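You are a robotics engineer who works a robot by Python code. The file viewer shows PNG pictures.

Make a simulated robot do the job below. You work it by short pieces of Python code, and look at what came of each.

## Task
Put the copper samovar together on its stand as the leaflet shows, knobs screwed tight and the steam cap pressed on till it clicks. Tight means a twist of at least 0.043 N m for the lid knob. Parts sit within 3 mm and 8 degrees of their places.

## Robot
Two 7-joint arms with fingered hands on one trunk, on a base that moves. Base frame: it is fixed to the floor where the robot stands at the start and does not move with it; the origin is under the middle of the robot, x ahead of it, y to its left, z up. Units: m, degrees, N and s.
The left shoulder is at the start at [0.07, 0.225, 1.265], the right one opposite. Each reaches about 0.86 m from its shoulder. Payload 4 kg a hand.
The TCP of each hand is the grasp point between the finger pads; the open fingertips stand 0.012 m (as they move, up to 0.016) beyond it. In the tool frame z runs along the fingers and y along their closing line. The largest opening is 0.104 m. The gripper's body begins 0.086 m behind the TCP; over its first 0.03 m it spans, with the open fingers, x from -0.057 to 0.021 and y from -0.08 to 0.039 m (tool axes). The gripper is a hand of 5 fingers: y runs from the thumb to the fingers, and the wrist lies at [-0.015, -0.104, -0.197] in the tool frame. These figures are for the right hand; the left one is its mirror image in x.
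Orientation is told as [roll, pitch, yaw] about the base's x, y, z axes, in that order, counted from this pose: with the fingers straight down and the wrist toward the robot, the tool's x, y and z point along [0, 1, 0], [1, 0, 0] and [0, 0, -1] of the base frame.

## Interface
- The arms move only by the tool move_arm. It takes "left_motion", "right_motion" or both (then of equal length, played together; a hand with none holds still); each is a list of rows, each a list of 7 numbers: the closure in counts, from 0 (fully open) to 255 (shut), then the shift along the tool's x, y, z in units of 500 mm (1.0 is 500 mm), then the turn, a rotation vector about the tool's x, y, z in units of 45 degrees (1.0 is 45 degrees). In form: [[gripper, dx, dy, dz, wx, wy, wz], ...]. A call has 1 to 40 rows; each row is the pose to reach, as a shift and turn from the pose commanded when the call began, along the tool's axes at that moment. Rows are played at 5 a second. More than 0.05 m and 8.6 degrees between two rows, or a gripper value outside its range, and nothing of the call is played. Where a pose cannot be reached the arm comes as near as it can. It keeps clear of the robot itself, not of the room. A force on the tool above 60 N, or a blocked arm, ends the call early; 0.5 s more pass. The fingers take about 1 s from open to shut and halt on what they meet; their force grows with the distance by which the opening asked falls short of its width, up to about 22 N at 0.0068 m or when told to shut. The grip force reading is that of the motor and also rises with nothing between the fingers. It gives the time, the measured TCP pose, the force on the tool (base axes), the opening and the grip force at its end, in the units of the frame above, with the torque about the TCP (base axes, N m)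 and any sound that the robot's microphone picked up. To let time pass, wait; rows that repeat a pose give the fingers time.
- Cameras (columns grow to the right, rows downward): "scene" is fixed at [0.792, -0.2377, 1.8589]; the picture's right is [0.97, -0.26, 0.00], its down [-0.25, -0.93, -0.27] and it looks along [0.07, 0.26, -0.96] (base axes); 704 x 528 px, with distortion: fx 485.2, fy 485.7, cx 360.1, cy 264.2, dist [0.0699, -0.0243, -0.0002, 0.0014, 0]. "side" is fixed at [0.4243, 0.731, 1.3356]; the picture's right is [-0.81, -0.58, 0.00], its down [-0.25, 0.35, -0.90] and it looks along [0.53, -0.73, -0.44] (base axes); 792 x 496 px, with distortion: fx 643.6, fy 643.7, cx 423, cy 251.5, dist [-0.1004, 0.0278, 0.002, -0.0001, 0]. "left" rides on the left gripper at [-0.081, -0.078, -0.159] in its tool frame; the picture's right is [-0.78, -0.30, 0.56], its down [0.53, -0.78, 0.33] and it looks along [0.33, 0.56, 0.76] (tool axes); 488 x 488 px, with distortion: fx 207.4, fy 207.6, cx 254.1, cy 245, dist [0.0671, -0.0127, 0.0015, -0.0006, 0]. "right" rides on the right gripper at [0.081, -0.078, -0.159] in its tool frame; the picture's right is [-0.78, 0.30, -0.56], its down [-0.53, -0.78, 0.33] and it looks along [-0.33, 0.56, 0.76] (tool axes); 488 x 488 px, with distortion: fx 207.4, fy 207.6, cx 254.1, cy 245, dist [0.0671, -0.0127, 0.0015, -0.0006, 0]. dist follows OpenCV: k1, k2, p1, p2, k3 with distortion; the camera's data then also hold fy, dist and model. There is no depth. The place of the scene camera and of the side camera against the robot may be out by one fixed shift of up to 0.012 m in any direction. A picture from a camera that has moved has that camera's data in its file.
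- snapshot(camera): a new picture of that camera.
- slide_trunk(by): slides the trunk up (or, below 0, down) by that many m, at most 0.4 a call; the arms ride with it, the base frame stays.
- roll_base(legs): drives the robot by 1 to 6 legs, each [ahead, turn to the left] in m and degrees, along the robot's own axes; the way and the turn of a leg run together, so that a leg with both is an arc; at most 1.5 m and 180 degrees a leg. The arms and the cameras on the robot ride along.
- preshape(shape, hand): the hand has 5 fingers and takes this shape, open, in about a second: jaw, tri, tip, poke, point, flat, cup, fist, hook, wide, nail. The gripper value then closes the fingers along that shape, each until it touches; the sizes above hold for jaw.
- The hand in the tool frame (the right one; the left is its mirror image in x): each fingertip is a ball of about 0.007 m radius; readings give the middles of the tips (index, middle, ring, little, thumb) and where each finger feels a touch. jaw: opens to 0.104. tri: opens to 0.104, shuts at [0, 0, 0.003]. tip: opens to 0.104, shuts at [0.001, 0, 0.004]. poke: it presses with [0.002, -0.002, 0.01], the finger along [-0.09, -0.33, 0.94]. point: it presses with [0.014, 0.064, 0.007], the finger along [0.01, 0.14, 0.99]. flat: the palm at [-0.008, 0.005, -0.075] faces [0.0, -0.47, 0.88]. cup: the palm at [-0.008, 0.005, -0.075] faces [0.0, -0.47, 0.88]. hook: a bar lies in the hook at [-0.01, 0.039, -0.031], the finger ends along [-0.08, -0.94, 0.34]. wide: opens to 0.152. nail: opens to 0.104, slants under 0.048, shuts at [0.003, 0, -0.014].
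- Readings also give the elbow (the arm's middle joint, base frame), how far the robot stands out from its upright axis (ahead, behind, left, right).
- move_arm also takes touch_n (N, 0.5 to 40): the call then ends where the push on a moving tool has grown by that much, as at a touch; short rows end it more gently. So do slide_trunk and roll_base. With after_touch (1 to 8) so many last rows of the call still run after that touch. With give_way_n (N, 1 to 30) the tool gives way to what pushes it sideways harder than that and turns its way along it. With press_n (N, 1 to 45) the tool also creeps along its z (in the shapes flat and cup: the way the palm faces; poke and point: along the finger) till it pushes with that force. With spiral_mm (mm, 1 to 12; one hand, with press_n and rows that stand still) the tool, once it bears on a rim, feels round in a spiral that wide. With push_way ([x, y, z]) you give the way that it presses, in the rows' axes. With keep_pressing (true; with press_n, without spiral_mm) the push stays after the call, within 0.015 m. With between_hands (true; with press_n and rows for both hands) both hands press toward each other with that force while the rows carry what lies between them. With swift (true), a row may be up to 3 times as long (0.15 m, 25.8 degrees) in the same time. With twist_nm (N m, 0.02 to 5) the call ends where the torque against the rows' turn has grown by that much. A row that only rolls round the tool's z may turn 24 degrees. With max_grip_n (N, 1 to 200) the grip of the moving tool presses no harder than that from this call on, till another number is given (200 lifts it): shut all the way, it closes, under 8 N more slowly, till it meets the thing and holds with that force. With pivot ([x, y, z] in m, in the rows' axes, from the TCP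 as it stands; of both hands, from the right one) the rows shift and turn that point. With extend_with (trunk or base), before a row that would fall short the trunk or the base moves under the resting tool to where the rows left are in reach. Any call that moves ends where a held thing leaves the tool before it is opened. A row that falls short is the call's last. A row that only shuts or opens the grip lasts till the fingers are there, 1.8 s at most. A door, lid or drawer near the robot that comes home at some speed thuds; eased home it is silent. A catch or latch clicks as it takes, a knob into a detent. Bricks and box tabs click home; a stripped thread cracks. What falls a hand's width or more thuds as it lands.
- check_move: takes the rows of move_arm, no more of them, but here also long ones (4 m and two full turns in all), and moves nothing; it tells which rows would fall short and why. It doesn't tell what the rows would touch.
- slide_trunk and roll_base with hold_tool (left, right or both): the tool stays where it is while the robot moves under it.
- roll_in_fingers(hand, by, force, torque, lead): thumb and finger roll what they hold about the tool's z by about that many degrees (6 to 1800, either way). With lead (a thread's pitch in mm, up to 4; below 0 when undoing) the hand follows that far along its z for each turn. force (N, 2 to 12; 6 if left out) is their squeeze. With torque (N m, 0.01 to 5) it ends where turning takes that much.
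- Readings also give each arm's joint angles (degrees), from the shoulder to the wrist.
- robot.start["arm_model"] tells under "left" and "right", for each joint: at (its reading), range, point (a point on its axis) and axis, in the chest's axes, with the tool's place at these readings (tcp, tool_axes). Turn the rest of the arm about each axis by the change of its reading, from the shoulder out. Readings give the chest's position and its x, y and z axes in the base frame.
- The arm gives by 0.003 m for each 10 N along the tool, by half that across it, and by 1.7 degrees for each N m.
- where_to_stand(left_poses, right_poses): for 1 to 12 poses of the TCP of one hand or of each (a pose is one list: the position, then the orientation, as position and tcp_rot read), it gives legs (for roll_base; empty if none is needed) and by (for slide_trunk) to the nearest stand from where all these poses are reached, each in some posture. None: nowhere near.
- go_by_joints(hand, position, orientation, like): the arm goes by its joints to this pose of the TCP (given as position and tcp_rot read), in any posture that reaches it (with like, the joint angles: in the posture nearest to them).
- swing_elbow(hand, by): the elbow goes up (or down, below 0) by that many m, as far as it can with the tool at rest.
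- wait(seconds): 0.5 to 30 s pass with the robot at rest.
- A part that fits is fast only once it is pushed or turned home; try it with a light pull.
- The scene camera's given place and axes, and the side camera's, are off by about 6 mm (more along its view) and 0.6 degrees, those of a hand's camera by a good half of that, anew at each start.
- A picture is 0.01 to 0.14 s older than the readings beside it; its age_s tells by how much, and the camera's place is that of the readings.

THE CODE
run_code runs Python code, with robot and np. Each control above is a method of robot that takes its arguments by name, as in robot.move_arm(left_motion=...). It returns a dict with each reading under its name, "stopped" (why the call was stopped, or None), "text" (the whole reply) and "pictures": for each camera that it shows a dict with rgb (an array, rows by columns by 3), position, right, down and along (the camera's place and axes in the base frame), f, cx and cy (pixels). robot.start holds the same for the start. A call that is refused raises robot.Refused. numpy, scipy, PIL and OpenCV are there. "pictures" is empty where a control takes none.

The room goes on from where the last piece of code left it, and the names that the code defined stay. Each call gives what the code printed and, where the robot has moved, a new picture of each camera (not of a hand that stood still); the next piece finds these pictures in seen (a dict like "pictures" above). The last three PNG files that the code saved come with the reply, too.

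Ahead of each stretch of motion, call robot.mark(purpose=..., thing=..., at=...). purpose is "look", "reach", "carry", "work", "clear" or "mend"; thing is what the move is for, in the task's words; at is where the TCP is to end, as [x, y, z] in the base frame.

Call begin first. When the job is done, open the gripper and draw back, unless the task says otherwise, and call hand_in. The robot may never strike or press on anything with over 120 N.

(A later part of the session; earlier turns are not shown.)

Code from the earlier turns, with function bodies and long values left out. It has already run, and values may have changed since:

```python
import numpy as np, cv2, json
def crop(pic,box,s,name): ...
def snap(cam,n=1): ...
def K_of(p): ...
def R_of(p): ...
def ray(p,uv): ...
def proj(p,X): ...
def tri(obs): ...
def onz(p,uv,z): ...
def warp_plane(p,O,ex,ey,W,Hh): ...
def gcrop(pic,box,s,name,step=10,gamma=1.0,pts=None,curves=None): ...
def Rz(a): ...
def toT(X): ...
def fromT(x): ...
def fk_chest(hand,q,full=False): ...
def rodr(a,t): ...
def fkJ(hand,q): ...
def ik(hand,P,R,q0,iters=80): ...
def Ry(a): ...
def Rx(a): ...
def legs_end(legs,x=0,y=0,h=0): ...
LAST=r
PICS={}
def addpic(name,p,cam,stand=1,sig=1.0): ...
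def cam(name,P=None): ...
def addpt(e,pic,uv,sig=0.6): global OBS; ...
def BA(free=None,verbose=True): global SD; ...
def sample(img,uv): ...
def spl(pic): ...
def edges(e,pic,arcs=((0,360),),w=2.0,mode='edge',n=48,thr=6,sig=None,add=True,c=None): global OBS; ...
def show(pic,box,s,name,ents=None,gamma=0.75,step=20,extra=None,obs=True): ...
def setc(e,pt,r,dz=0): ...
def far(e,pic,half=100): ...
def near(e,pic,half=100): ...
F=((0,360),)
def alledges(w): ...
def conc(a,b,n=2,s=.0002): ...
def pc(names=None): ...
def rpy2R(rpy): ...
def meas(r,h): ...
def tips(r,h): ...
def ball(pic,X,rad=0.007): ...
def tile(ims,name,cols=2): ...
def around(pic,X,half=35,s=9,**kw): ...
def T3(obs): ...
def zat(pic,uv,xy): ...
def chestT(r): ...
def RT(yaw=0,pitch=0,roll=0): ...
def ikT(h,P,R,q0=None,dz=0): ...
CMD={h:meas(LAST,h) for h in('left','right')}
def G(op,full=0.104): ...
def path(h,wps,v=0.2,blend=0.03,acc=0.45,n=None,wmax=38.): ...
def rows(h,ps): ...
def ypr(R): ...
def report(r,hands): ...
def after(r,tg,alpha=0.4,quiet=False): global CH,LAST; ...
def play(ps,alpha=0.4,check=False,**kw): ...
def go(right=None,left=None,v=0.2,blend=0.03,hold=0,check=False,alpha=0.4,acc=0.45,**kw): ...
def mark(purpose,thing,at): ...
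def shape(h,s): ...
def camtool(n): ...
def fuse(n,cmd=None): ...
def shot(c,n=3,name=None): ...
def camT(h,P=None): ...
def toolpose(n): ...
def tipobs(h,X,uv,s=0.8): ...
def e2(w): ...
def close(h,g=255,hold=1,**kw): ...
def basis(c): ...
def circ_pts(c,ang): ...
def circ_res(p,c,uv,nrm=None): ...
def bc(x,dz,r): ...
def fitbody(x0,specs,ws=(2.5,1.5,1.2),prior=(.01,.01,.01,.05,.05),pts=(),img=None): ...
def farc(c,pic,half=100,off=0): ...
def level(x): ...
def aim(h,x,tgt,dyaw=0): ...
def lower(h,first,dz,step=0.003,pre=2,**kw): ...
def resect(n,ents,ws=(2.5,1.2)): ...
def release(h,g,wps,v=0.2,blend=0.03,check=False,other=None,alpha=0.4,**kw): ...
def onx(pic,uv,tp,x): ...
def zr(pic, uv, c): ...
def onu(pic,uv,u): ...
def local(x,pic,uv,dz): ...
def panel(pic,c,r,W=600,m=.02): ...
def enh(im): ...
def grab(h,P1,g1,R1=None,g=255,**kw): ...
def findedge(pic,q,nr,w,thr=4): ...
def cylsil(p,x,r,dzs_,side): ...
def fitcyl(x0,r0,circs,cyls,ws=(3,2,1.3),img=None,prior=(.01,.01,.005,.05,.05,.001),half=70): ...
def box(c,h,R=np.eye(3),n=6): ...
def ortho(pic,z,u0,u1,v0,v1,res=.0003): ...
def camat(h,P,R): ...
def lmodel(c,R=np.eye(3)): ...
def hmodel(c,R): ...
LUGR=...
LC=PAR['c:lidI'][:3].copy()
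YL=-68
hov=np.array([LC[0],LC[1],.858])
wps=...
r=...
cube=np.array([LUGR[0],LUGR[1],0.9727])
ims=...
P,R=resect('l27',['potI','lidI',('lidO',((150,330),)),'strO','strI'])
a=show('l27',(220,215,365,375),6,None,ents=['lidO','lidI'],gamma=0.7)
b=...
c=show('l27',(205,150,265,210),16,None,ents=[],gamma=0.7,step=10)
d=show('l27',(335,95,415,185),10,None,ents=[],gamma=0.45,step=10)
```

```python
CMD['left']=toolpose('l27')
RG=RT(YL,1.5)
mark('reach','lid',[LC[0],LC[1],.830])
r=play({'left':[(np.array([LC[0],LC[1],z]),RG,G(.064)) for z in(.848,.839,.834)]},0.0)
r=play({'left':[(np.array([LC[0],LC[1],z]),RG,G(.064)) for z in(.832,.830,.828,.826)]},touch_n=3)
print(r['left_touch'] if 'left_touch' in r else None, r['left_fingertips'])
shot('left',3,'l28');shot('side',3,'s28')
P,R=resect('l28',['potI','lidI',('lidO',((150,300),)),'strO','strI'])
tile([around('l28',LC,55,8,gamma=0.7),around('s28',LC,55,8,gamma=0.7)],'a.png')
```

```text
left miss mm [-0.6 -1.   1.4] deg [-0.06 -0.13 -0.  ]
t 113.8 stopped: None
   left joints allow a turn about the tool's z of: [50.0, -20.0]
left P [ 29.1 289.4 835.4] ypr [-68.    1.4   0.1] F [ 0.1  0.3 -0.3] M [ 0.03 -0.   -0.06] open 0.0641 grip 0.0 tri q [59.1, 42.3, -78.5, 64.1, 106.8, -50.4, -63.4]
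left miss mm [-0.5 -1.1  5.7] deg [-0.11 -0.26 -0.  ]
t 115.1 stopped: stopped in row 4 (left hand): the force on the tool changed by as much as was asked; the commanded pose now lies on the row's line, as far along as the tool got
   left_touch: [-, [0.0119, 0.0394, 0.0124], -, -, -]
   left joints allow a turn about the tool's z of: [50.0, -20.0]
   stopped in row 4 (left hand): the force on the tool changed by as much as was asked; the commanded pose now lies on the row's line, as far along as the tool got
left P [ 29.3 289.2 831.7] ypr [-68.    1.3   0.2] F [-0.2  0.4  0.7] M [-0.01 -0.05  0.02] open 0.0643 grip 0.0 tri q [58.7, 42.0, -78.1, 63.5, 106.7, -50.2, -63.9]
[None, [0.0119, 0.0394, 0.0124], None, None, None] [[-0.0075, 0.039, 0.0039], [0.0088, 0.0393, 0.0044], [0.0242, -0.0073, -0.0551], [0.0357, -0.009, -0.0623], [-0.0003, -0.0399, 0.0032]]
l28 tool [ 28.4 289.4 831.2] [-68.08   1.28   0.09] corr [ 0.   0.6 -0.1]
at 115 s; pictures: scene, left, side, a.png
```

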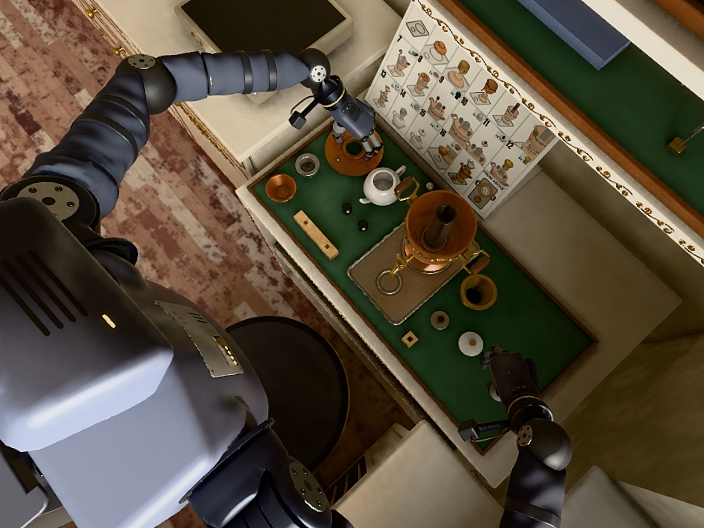

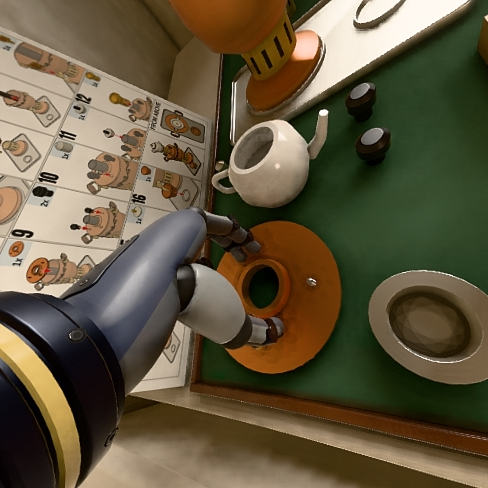

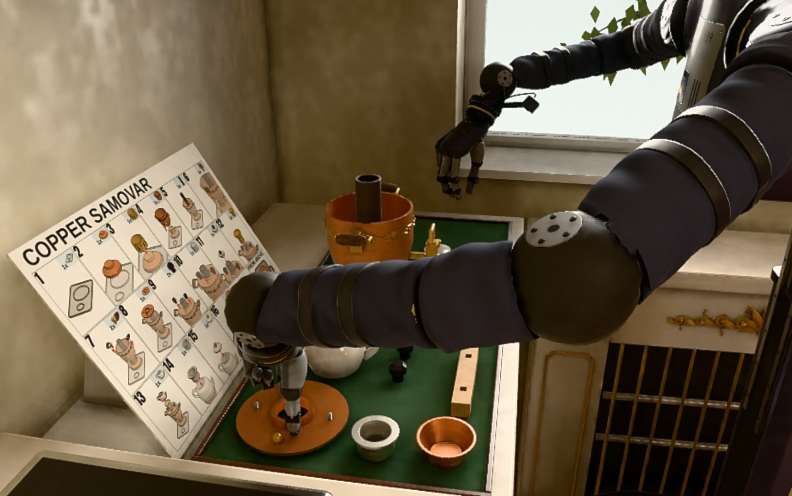

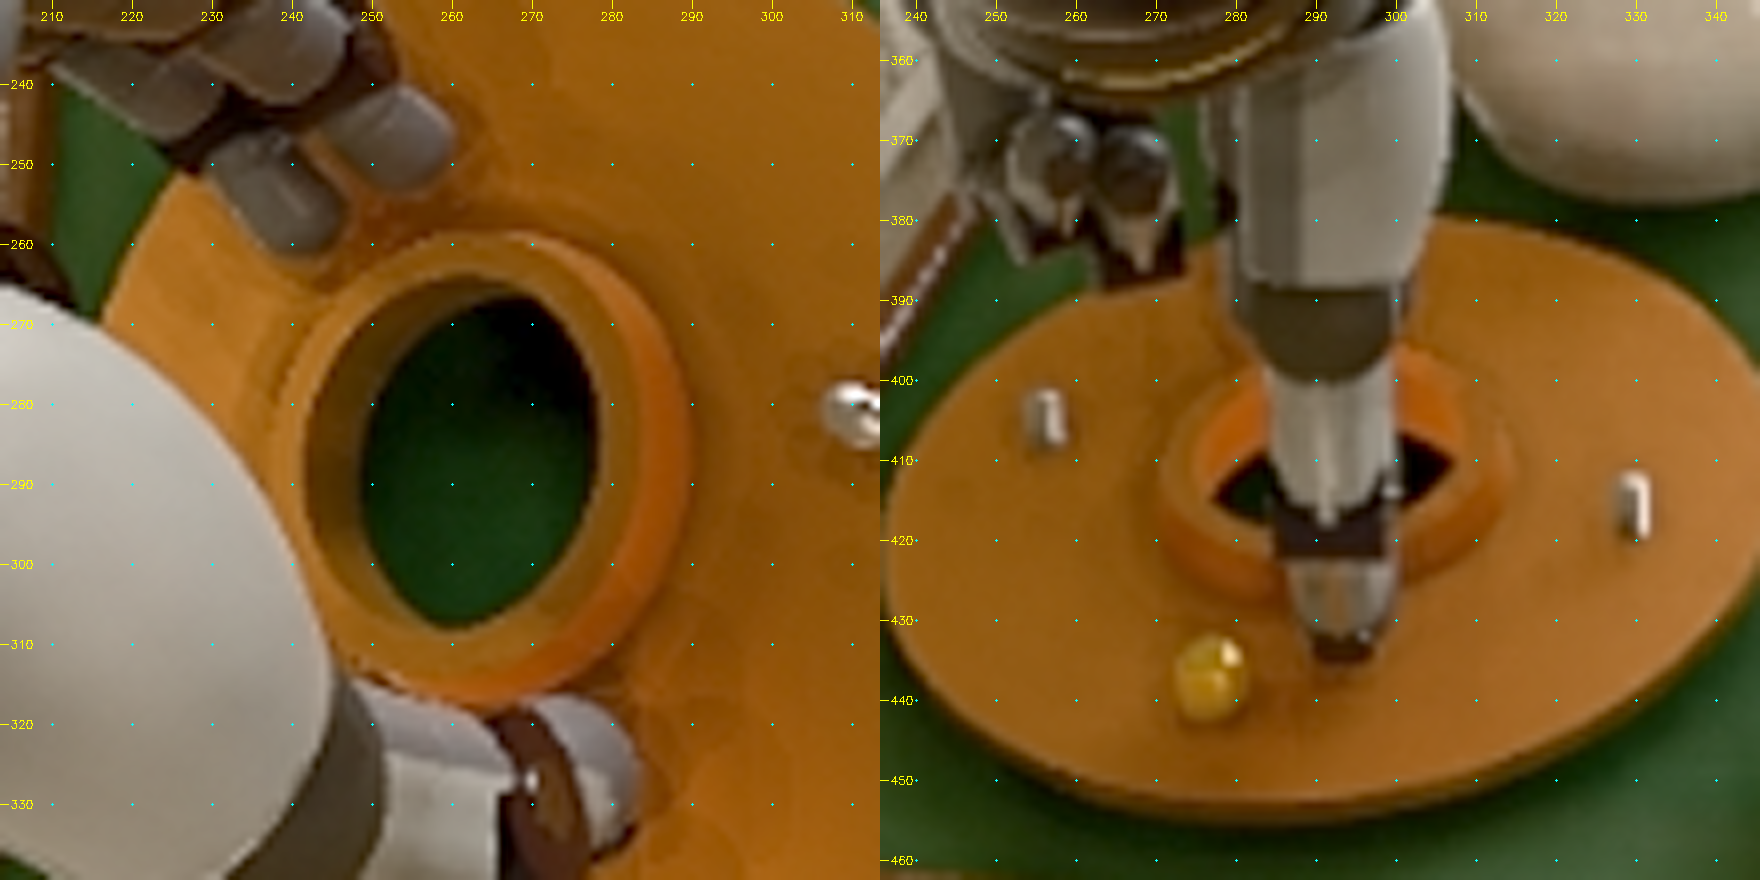

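```python
P,R=toolpose('l28');Pm,Rm=CMD['left'];CMD['left']=((P+Pm)/2,R)
RG=RT(YL,-0.2)
Pg=np.array([LC[0],LC[1],.8290])
r=play({'left':[(Pg,RG,G(.064)),(Pg,RG,G(.058))]+[(Pg,RG,255)]},0.0)
print(r['left_fingertips'],r['left_touch'])
shot('left',3,'l29');shot('side',3,'s29')
tile([around('l29',LC,55,8,gamma=0.7),around('s29',LC,55,8,gamma=0.7)],'a.png')
```

```text
left miss mm [-0.6  1.7  1.8] deg [0.11 0.26 0.1 ]
t 116.7 stopped: None
   left_mean force: [-0.99, 0.39, 3.62]
   left_touch: [[-0.007, 0.0265, 0.0044], [0.0077, 0.0266, 0.0049], -, -, [0.0001, -0.0238, 0.0031]]
   right_mean force: [-0.12, -0.15, -0.11]
   left joints allow a turn about the tool's z of: [40.0, -20.0]
left P [ 29.2 292.  830.8] ypr [-67.9   0.   -0.2] F [-0.8  1.8  4.2] M [0.05 0.02 0.03] open 0.0423 grip 22.1 tri q [57.8, 41.9, -76.8, 62.2, 108.6, -50.7, -66.3]
[[-0.0094, 0.0293, 0.0043], [0.0094, 0.0307, 0.0026], [0.0244, -0.0068, -0.0622], [0.0356, -0.0078, -0.0674], [-0.0004, -0.0291, 0.003]] [[-0.007, 0.0265, 0.0044], [0.0077, 0.0266, 0.0049], None, None, [0.0001, -0.0238, 0.0031]]
at 117 s; pictures: scene, left, side, a.png
```

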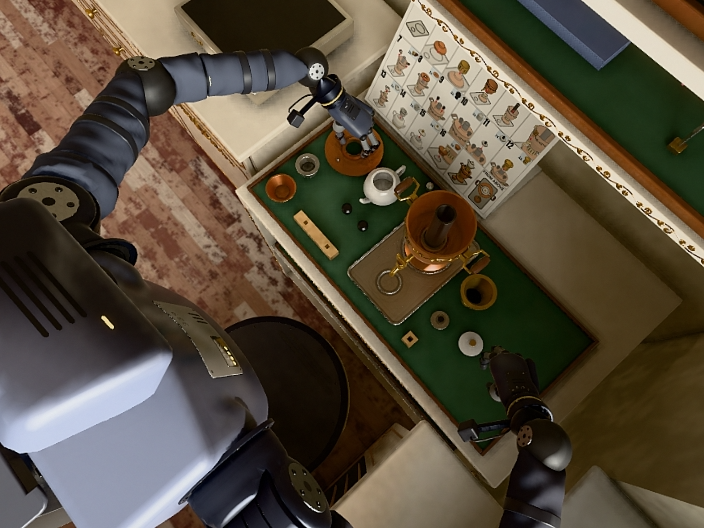

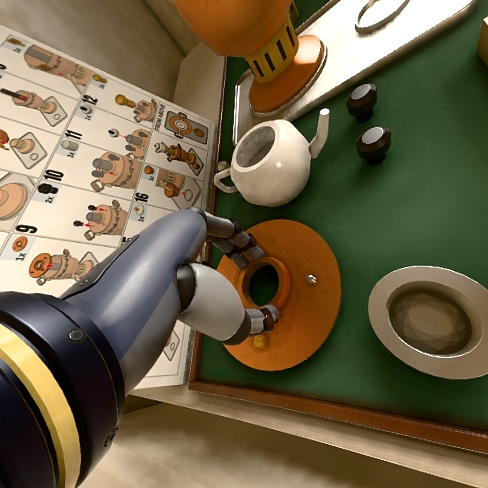

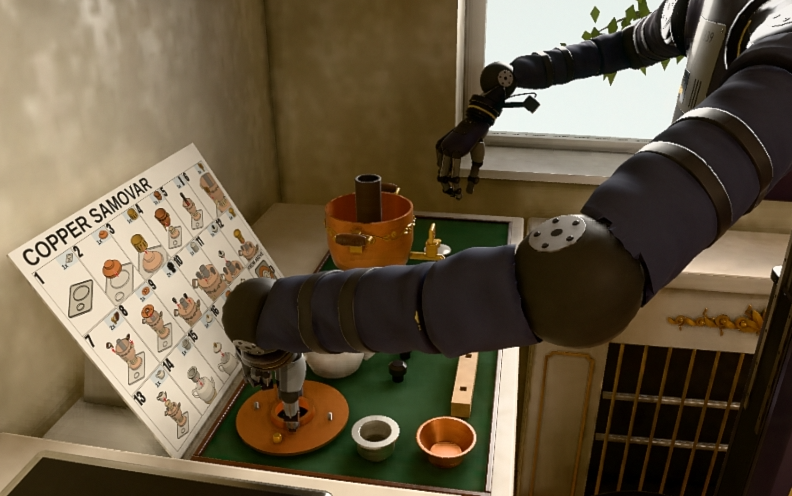

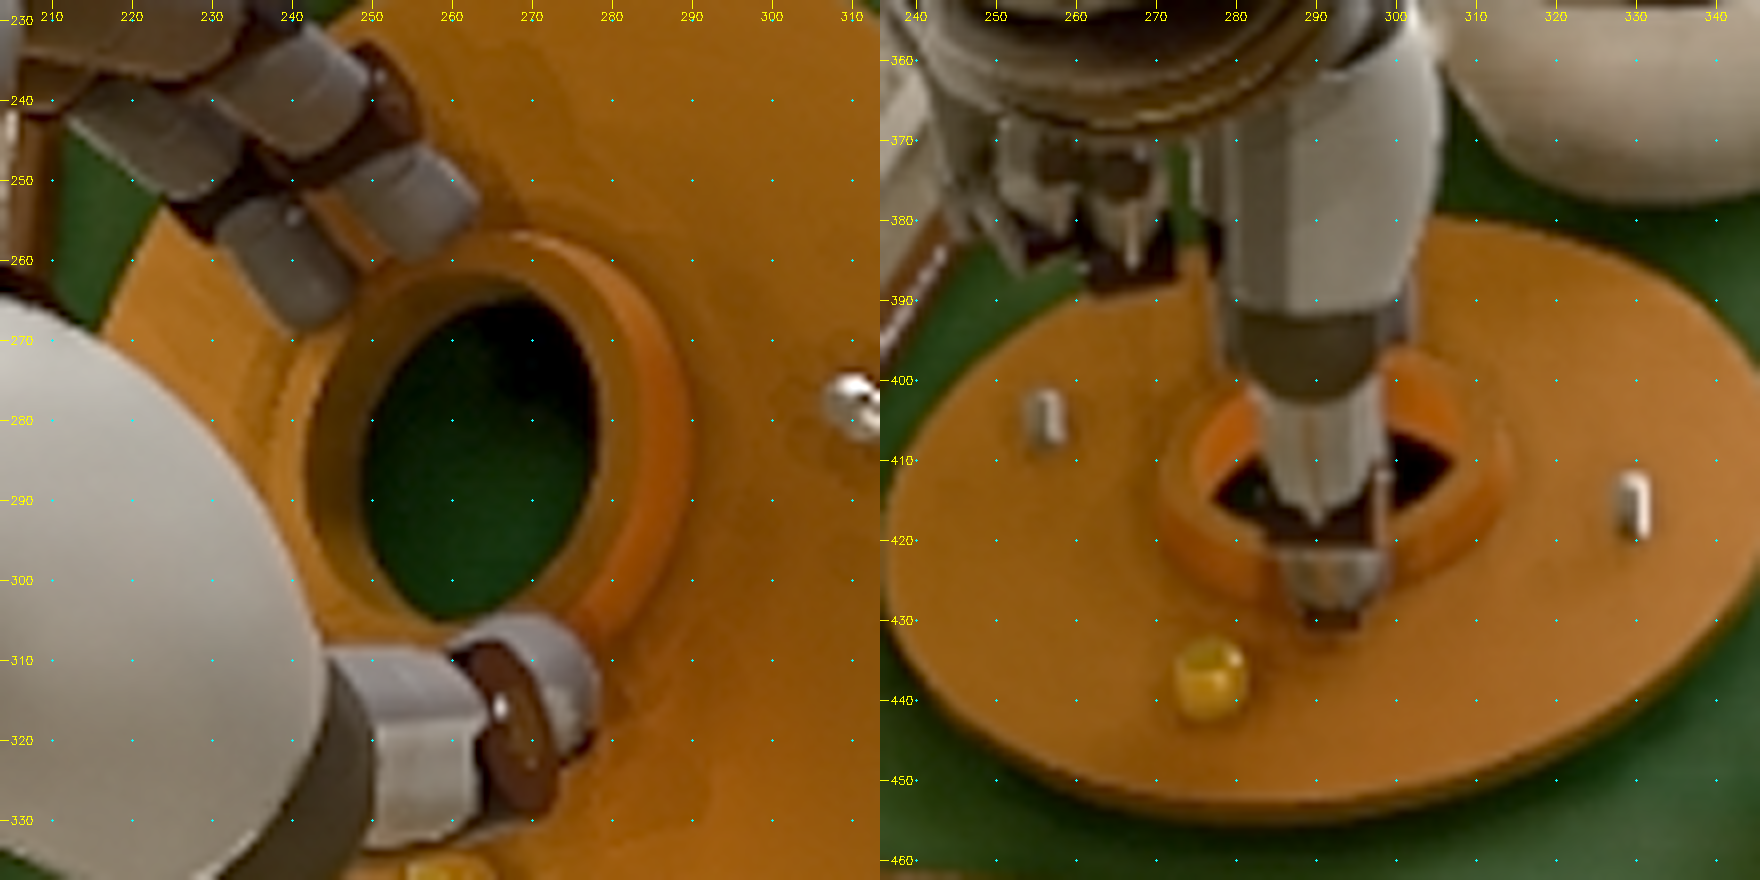

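```python
Pm,Rm=meas(LAST,'left')
resect('l29',['potI','lidI',('lidO',((150,300),)),'strO','strI'])
P29,R29=toolpose('l29')
# lid in the tool frame at the grasp
LID_T=R29.T@(LC-P29); print(LID_T)
CMD['left']=(CMD['left'][0],CMD['left'][1])
mark('carry','lid',[-.001,-.008,1.001])
r=go(left=[(CMD['left'][0]+[0,0,.035],)],v=0.08,acc=0.15)
print(r['left_fingertips'],r.get('left_touch'))
shot('left',3,'l30');shot('side',3,'s30')
P,R=resect('l30',['potI','strO','strI'])
x0=P+R@LID_T
x=fitbody(x0,[(0,.0203,'l30',((-30,90),(150,330))),(-.0082,.0703,'l30',((110,290),)),(-.0082,.0703,'s30',((-20,60),(150,290)))],img='a.png')
print(x0,R.T@(x[:3]-P))
```

```text
l29 tool [ 28.9 291.8 830.6] [-68.02  -0.03  -0.26] corr [-0.1  0.3 -0.3]
[0.0003 0.0017 0.0045]
left miss mm [ -0.6  -1.5 -20.4] deg [ 0.07  0.35 -0.  ]
t 117.9 stopped: stopped in row 4 (left hand): the held thing left the tool; the commanded pose is now the measured one
   left joints allow a turn about the tool's z of: [50.0, -30.0]
   stopped in row 4 (left hand): the held thing left the tool; the commanded pose is now the measured one
left P [ 29.2 288.8 843.6] ypr [-68.    0.   -0.3] F [ 0.6 -0.3  0. ] M [ 0.01 -0.02  0.02] open 0.0139 grip 22.1 tri q [58.5, 43.0, -76.3, 64.6, 107.4, -51.4, -64.0]
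[[-0.008, 0.0093, 0.0023], [0.011, 0.007, -0.0009], [0.0253, -0.0038, -0.0648], [0.037, -0.0056, -0.0701], [-0.0017, 0.0041, -0.0045]] None
l30 tool [ 29.  289.5 842.7] [-68.1   -0.08  -0.31] corr [-0.4  0.7 -0.4]
pos [ 30.1 286.7 837.9] tilt deg [-4.  -0.7] sd [1.1 0.6 1.6] [1.  1.4] res [('l30', 27, 0.36), ('s30', 13, 0.49)]
[0.0298 0.288  0.8382] [0.0001 0.003  0.0048]
at 118 s; pictures: scene, left, side, a.png
```

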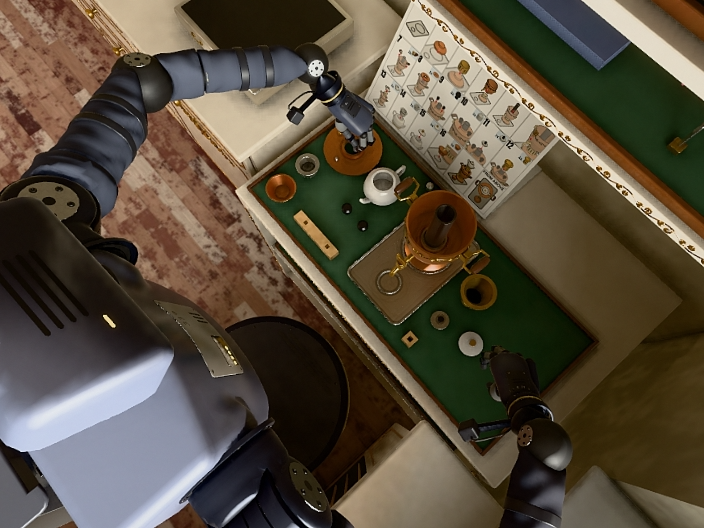

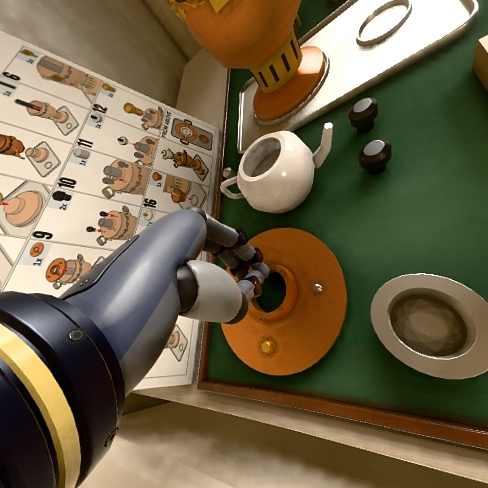

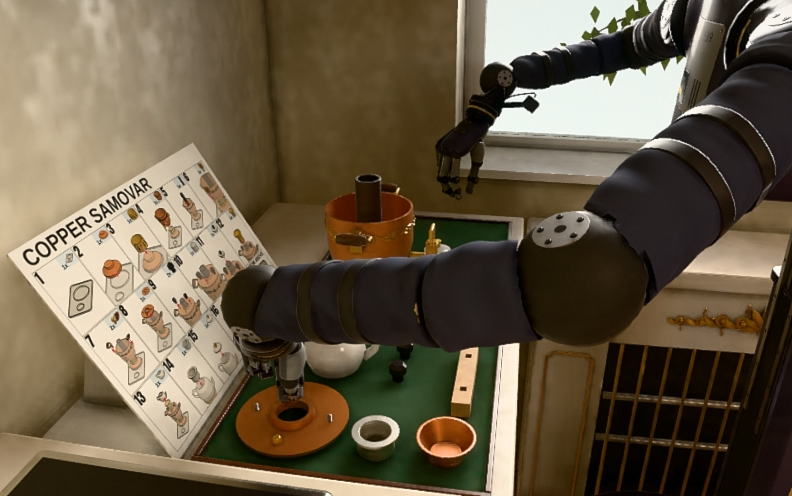

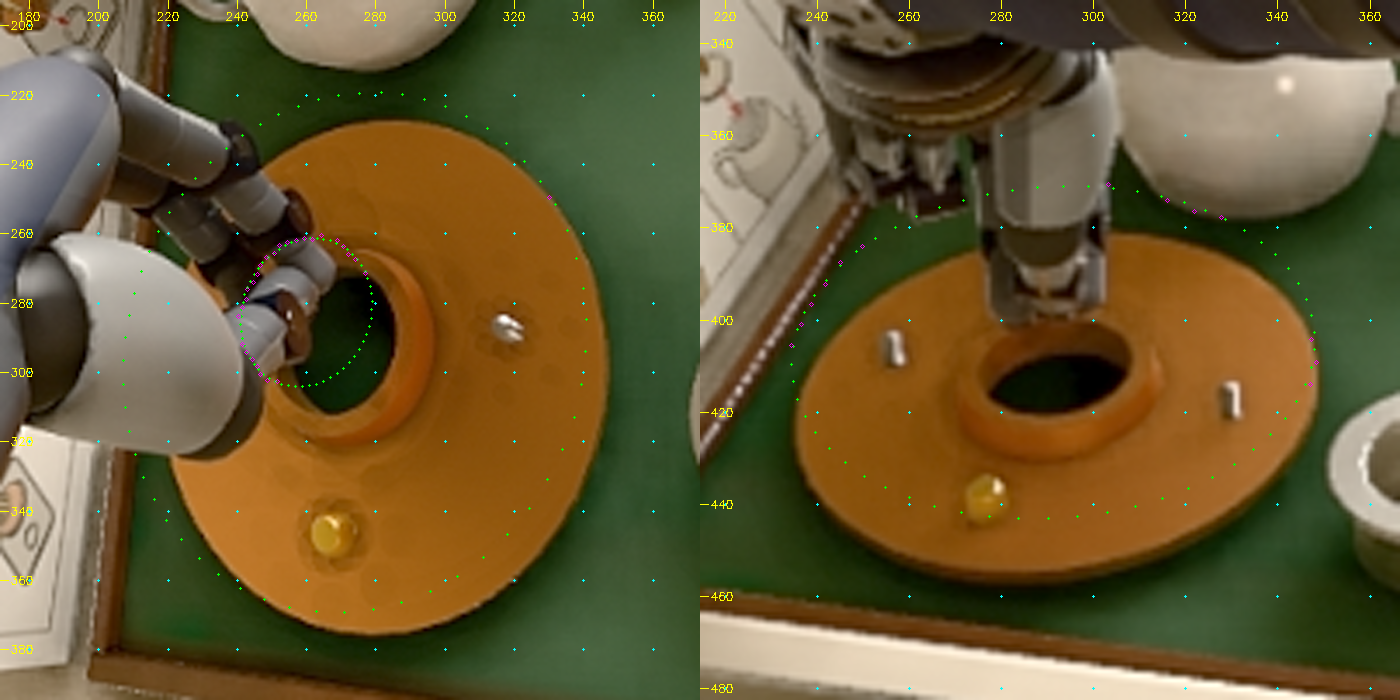

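```python
print(LAST['text'][-600:])
ws_=[n for n,p in PICS.items() if p.get('read') and p['read'].get('right_shape')=='wide'];print(ws_)
x=fitbody([.029,.292,.8261],[(0,.0203,'l30',((100,260),)),(-.0082,.0703,'l30',((60,290),)),(-.0082,.0703,'s30',((-40,40),(170,260))),(0,.0203,'s30',F)],ws=(3,1.5,1.2),img='a.png')
ims=[]
for n in ws_:
    rd=PICS[n]['read'];P,R=meas(rd,'right');print(n,P,ypr(R))
    if n[0] in 'rs':
        ims.append(around(n,P+R@[0,0,-.04],110 if n[0]=='r' else 80,4 if n[0]=='r' else 5.5,gamma=0.55,step=20))
if ims: tile(ims[:4],'b.png')
```

```text
-0.0077, -0.0557], [-0.0368, -0.0085, -0.0622], [0.0007, -0.0198, 0.0034]]
right_joint angles: [11.0, 74.9, -28.3, 110.8, 88.0, -46.7, -30.3]
right_elbow: [0.8441, -0.6059, 1.1787]
left joints allow a turn about the tool's z of: [50.0, -30.0]
trunk travel left (down, up): [-0.762, 0.178]
robot x, y, heading: [0.5053, -0.171, 26.8]
stands out: [0.661, 0.27, 0.506, 0.615]
chest position: [0.5062, -0.172, 1.2672]
chest axes: [[0.892, 0.452, -0.0005], [-0.4519, 0.892, 0.0002], [0.0005, 0.0, 1.0]]
stopped in row 4 (left hand): the held thing left the tool; the commanded pose is now the measured one
['r7', 's7', 'c7', 'l7']
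pos [ 29.1 292.2 825.2] tilt deg [-0.3  0.1] sd [0.1 0.1 0.2] [0.3 0.3] res [('l30', 22, 0.19), ('l30', 31, 0.12), ('s30', 23, 0.12), ('s30', 48, 0.16)]
r7 [ 0.0553 -0.2882  0.9513] [ 0.1  0.4 -0.3]
s7 [ 0.0553 -0.2882  0.9513] [ 0.1  0.4 -0.3]
c7 [ 0.0553 -0.2882  0.9513] [ 0.1  0.4 -0.3]
l7 [ 0.0553 -0.2882  0.9513] [ 0.1  0.4 -0.3]
at 118 s; pictures: a.png, b.png
```

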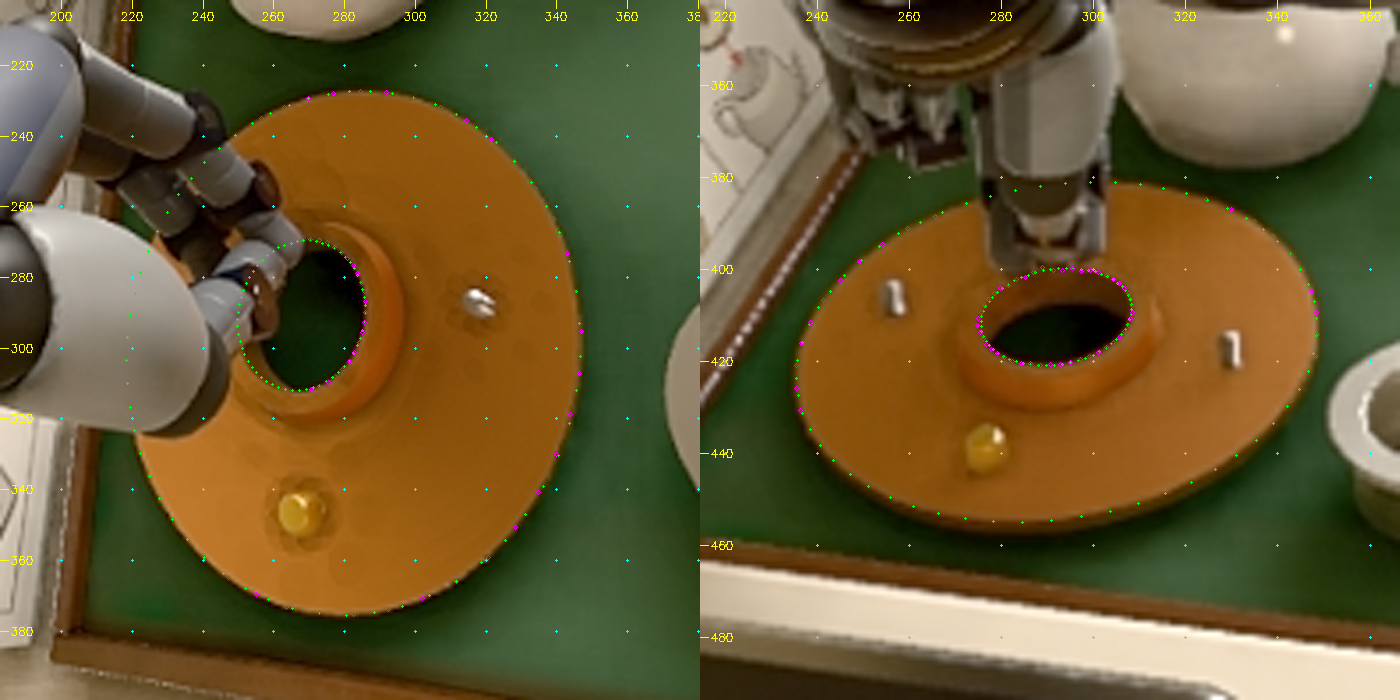

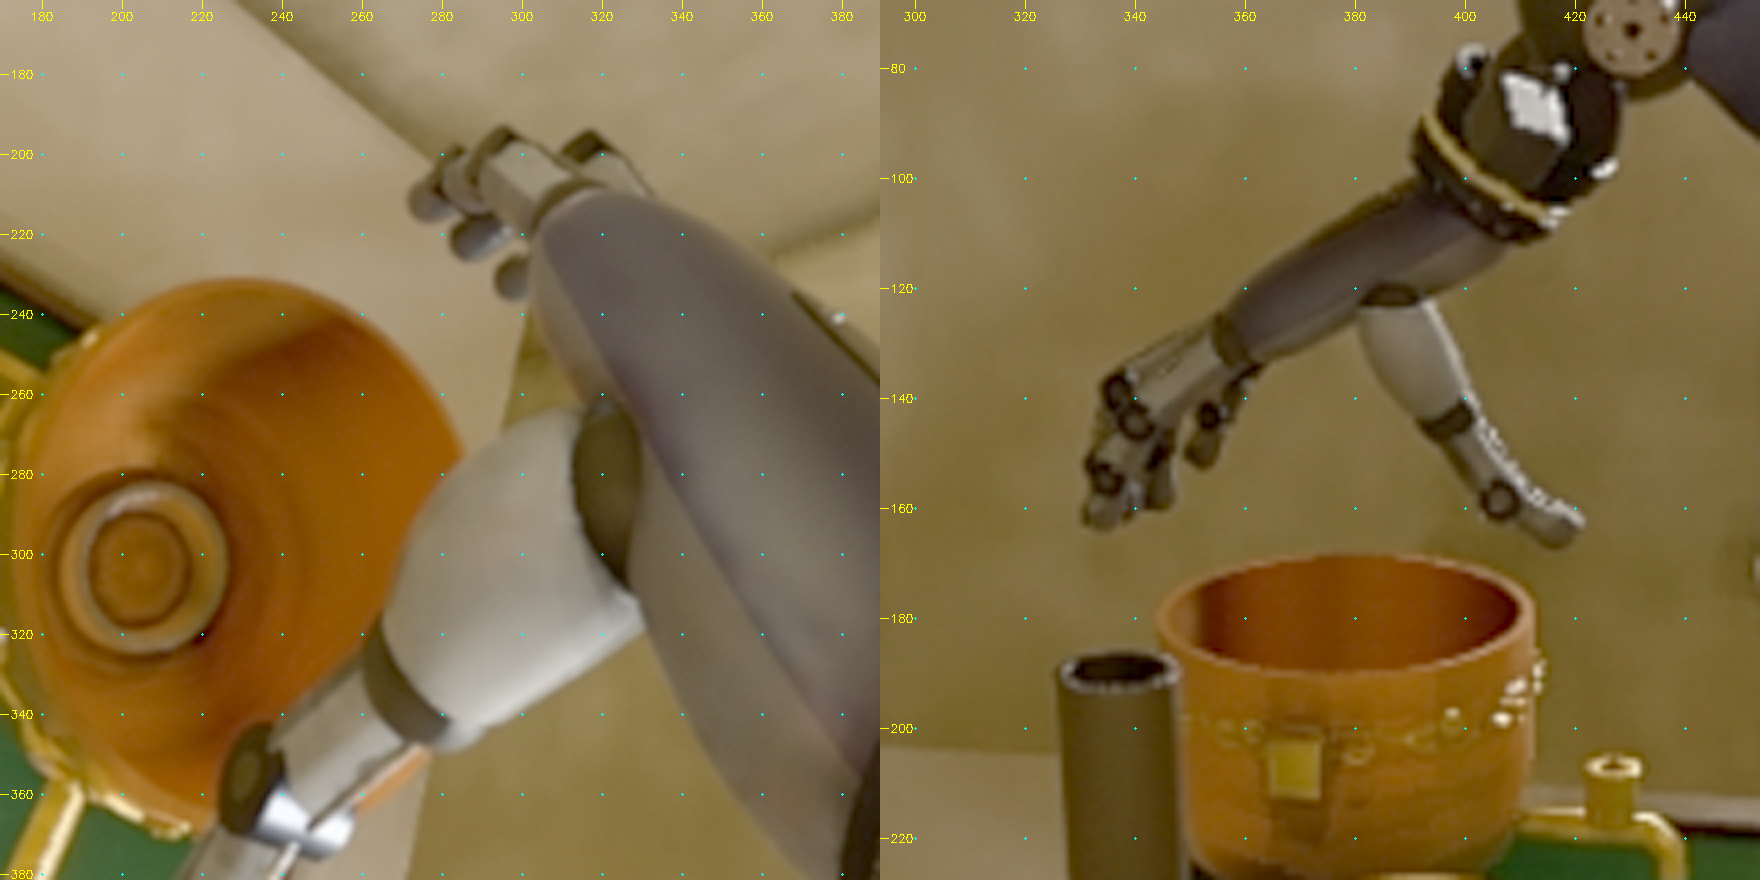

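```python
LC=np.array([.0291,.2922,.8258])
CMD['left']=toolpose('l30')
mark('mend','lid',[LC[0],LC[1],.828])
shape('left','nail')
RG=RT(YL,0)
r=play({'left':[(np.array([LC[0],LC[1],.843]),RG,G(.064))]*1},0.4)
print(r['left_fingertips'])
shot('left',3,'l31');shot('side',3,'s31');shot('scene',3,'c31')
tile([around('l31',LC,60,8,gamma=0.7),around('s31',LC+[0,0,.02],50,9,gamma=0.6),around('c31',LC+[0,0,.02],30,15,gamma=0.6)],'a.png')
```

```text
left nail 0.0964 [[-0.0017, 0.0552, 0.0029], [0.009, -0.0069, -0.0439], [0.0244, -0.0067, -0.0557], [0.036, -0.0092, -0.062], [0.0001, -0.0572, 0.0022]]
left miss mm [-1.2  0.5  0.4] deg [ 0.26 -0.11 -0.  ]
t 119.8 stopped: None
   left joints allow a turn about the tool's z of: [50.0, -30.0]
left P [ 27.9 292.7 843.4] ypr [-68.    0.2   0.2] F [ 0.7 -0.7 -0.5] M [0.   0.03 0.03] open 0.0699 grip 2.2 nail q [58.5, 43.3, -76.3, 64.8, 107.0, -51.2, -64.1]
[[0.0006, 0.0406, 0.0028], [0.0089, -0.0039, -0.0474], [0.0244, -0.0067, -0.0557], [0.0354, -0.0079, -0.0621], [0.0007, -0.0396, 0.0008]]
at 120 s; pictures: scene, left, side, a.png
```

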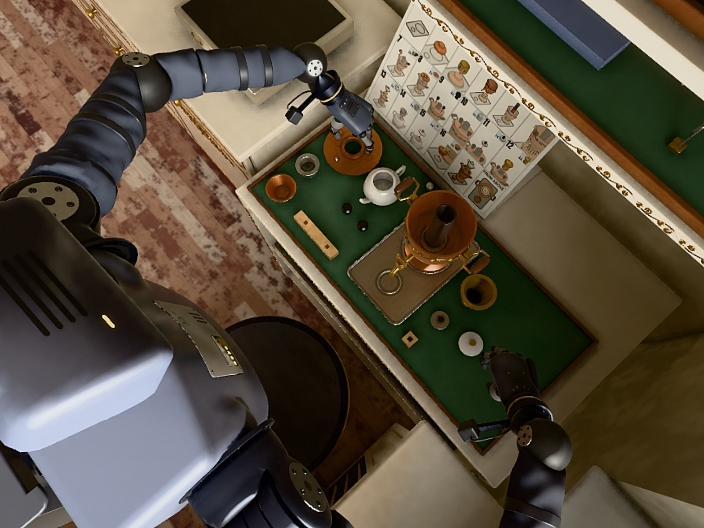

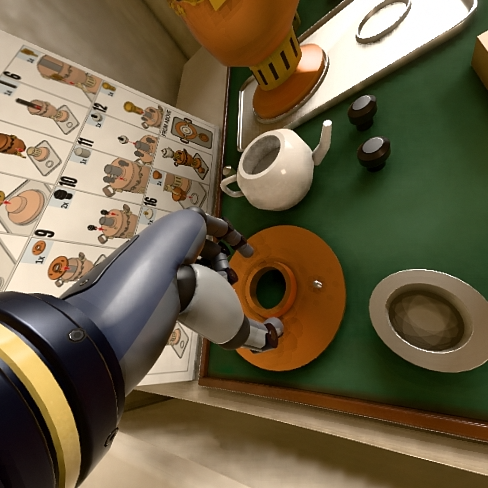

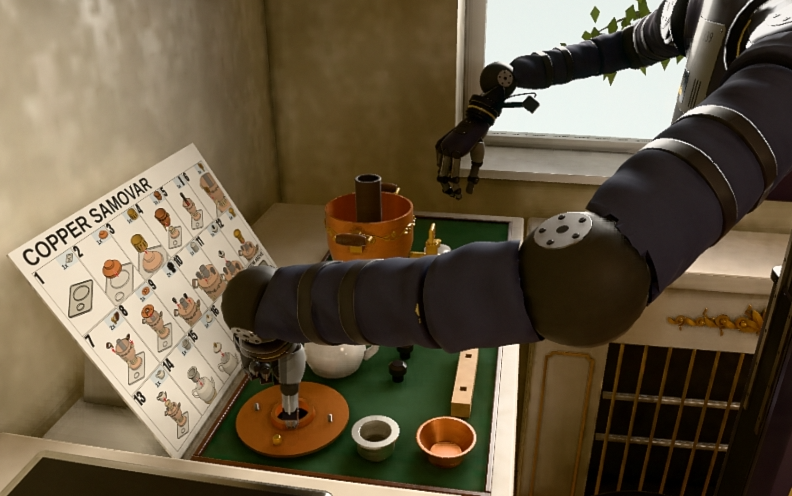

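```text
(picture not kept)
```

```python
P,R=resect('l31',['potI','strO','strI'])
x=fitbody([.029,.292,.8261],[(0,.0203,'l31',F),(-.0082,.0703,'l31',((140,290),)),(-.0082,.0703,'s31',((-40,40),(170,260))),(0,.0203,'c31',F)],ws=(2,1.5,1.2),prior=(.01,.01,.001,.003,.003))
LC=np.r_[x[:2],.8258]
CMD['left']=((P+CMD['left'][0])/2,R)
ex=RG[:,0];Pxy=LC-ex*.0006
r=play({'left':[(np.array([Pxy[0],Pxy[1],z]),RG,G(.064)) for z in(.839,.835,.832,.829,.826,.823,.820)]},touch_n=2.5)
print(r['left_fingertips'])
shot('left',3,'l32');shot('side',3,'s32');shot('scene',3,'c32')
P,R=resect('l32',['potI','strO','strI'])
print(R.T@(LC-P))
tile([around('l32',LC,50,9,gamma=0.7),around('s32',LC+[0,0,.01],45,10,gamma=0.6),around('c32',LC+[0,0,.01],28,16,gamma=0.6)],'a.png')
```

```text
l31 tool [ 28.  293.1 842.8] [-67.89   0.17   0.09] corr [ 0.1  1.2 -0.5]
pos [ 28.4 292.6 826.3] tilt deg [-0.3 -0.1] sd [0.2 0.2 0.3] [0.3 0.2] res [('l31', 47, 0.36), ('l31', 20, 0.11), ('s31', 23, 0.3), ('c31', 48, 0.27)]
left miss mm [2.2 0.7 5.8] deg [ 0.06  0.13 -0.1 ]
t 121.9 stopped: stopped in row 7 (left hand): the force on the tool changed by as much as was asked; the commanded pose now lies on the row's line, as far along as the tool got
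   left_touch: [[-0.0025, 0.0399, 0.0069], -, -, -, -]
   left joints allow a turn about the tool's z of: [40.0, -20.0]
   stopped in row 7 (left hand): the force on the tool changed by as much as was asked; the commanded pose now lies on the row's line, as far along as the tool got
left P [ 30.  293.1 825.8] ypr [-68.1   0.1  -0.1] F [0.4 0.1 0.8] M [-0.02 -0.    0.01] open 0.0638 grip 0.0 nail q [56.7, 41.6, -75.4, 61.8, 107.5, -50.8, -66.7]
[[-0.0005, 0.0385, -0.0018], [0.0089, -0.0039, -0.0474], [0.0251, -0.0067, -0.0552], [0.0364, -0.0082, -0.0617], [0.0001, -0.0401, -0.0032]]
l32 tool [ 28.8 293.2 825.3] [-68.09   0.07  -0.11] corr [-0.1  0.4  0.2]
[-0.0006  0.0004 -0.0005]
at 122 s; pictures: scene, left, side, a.png
```

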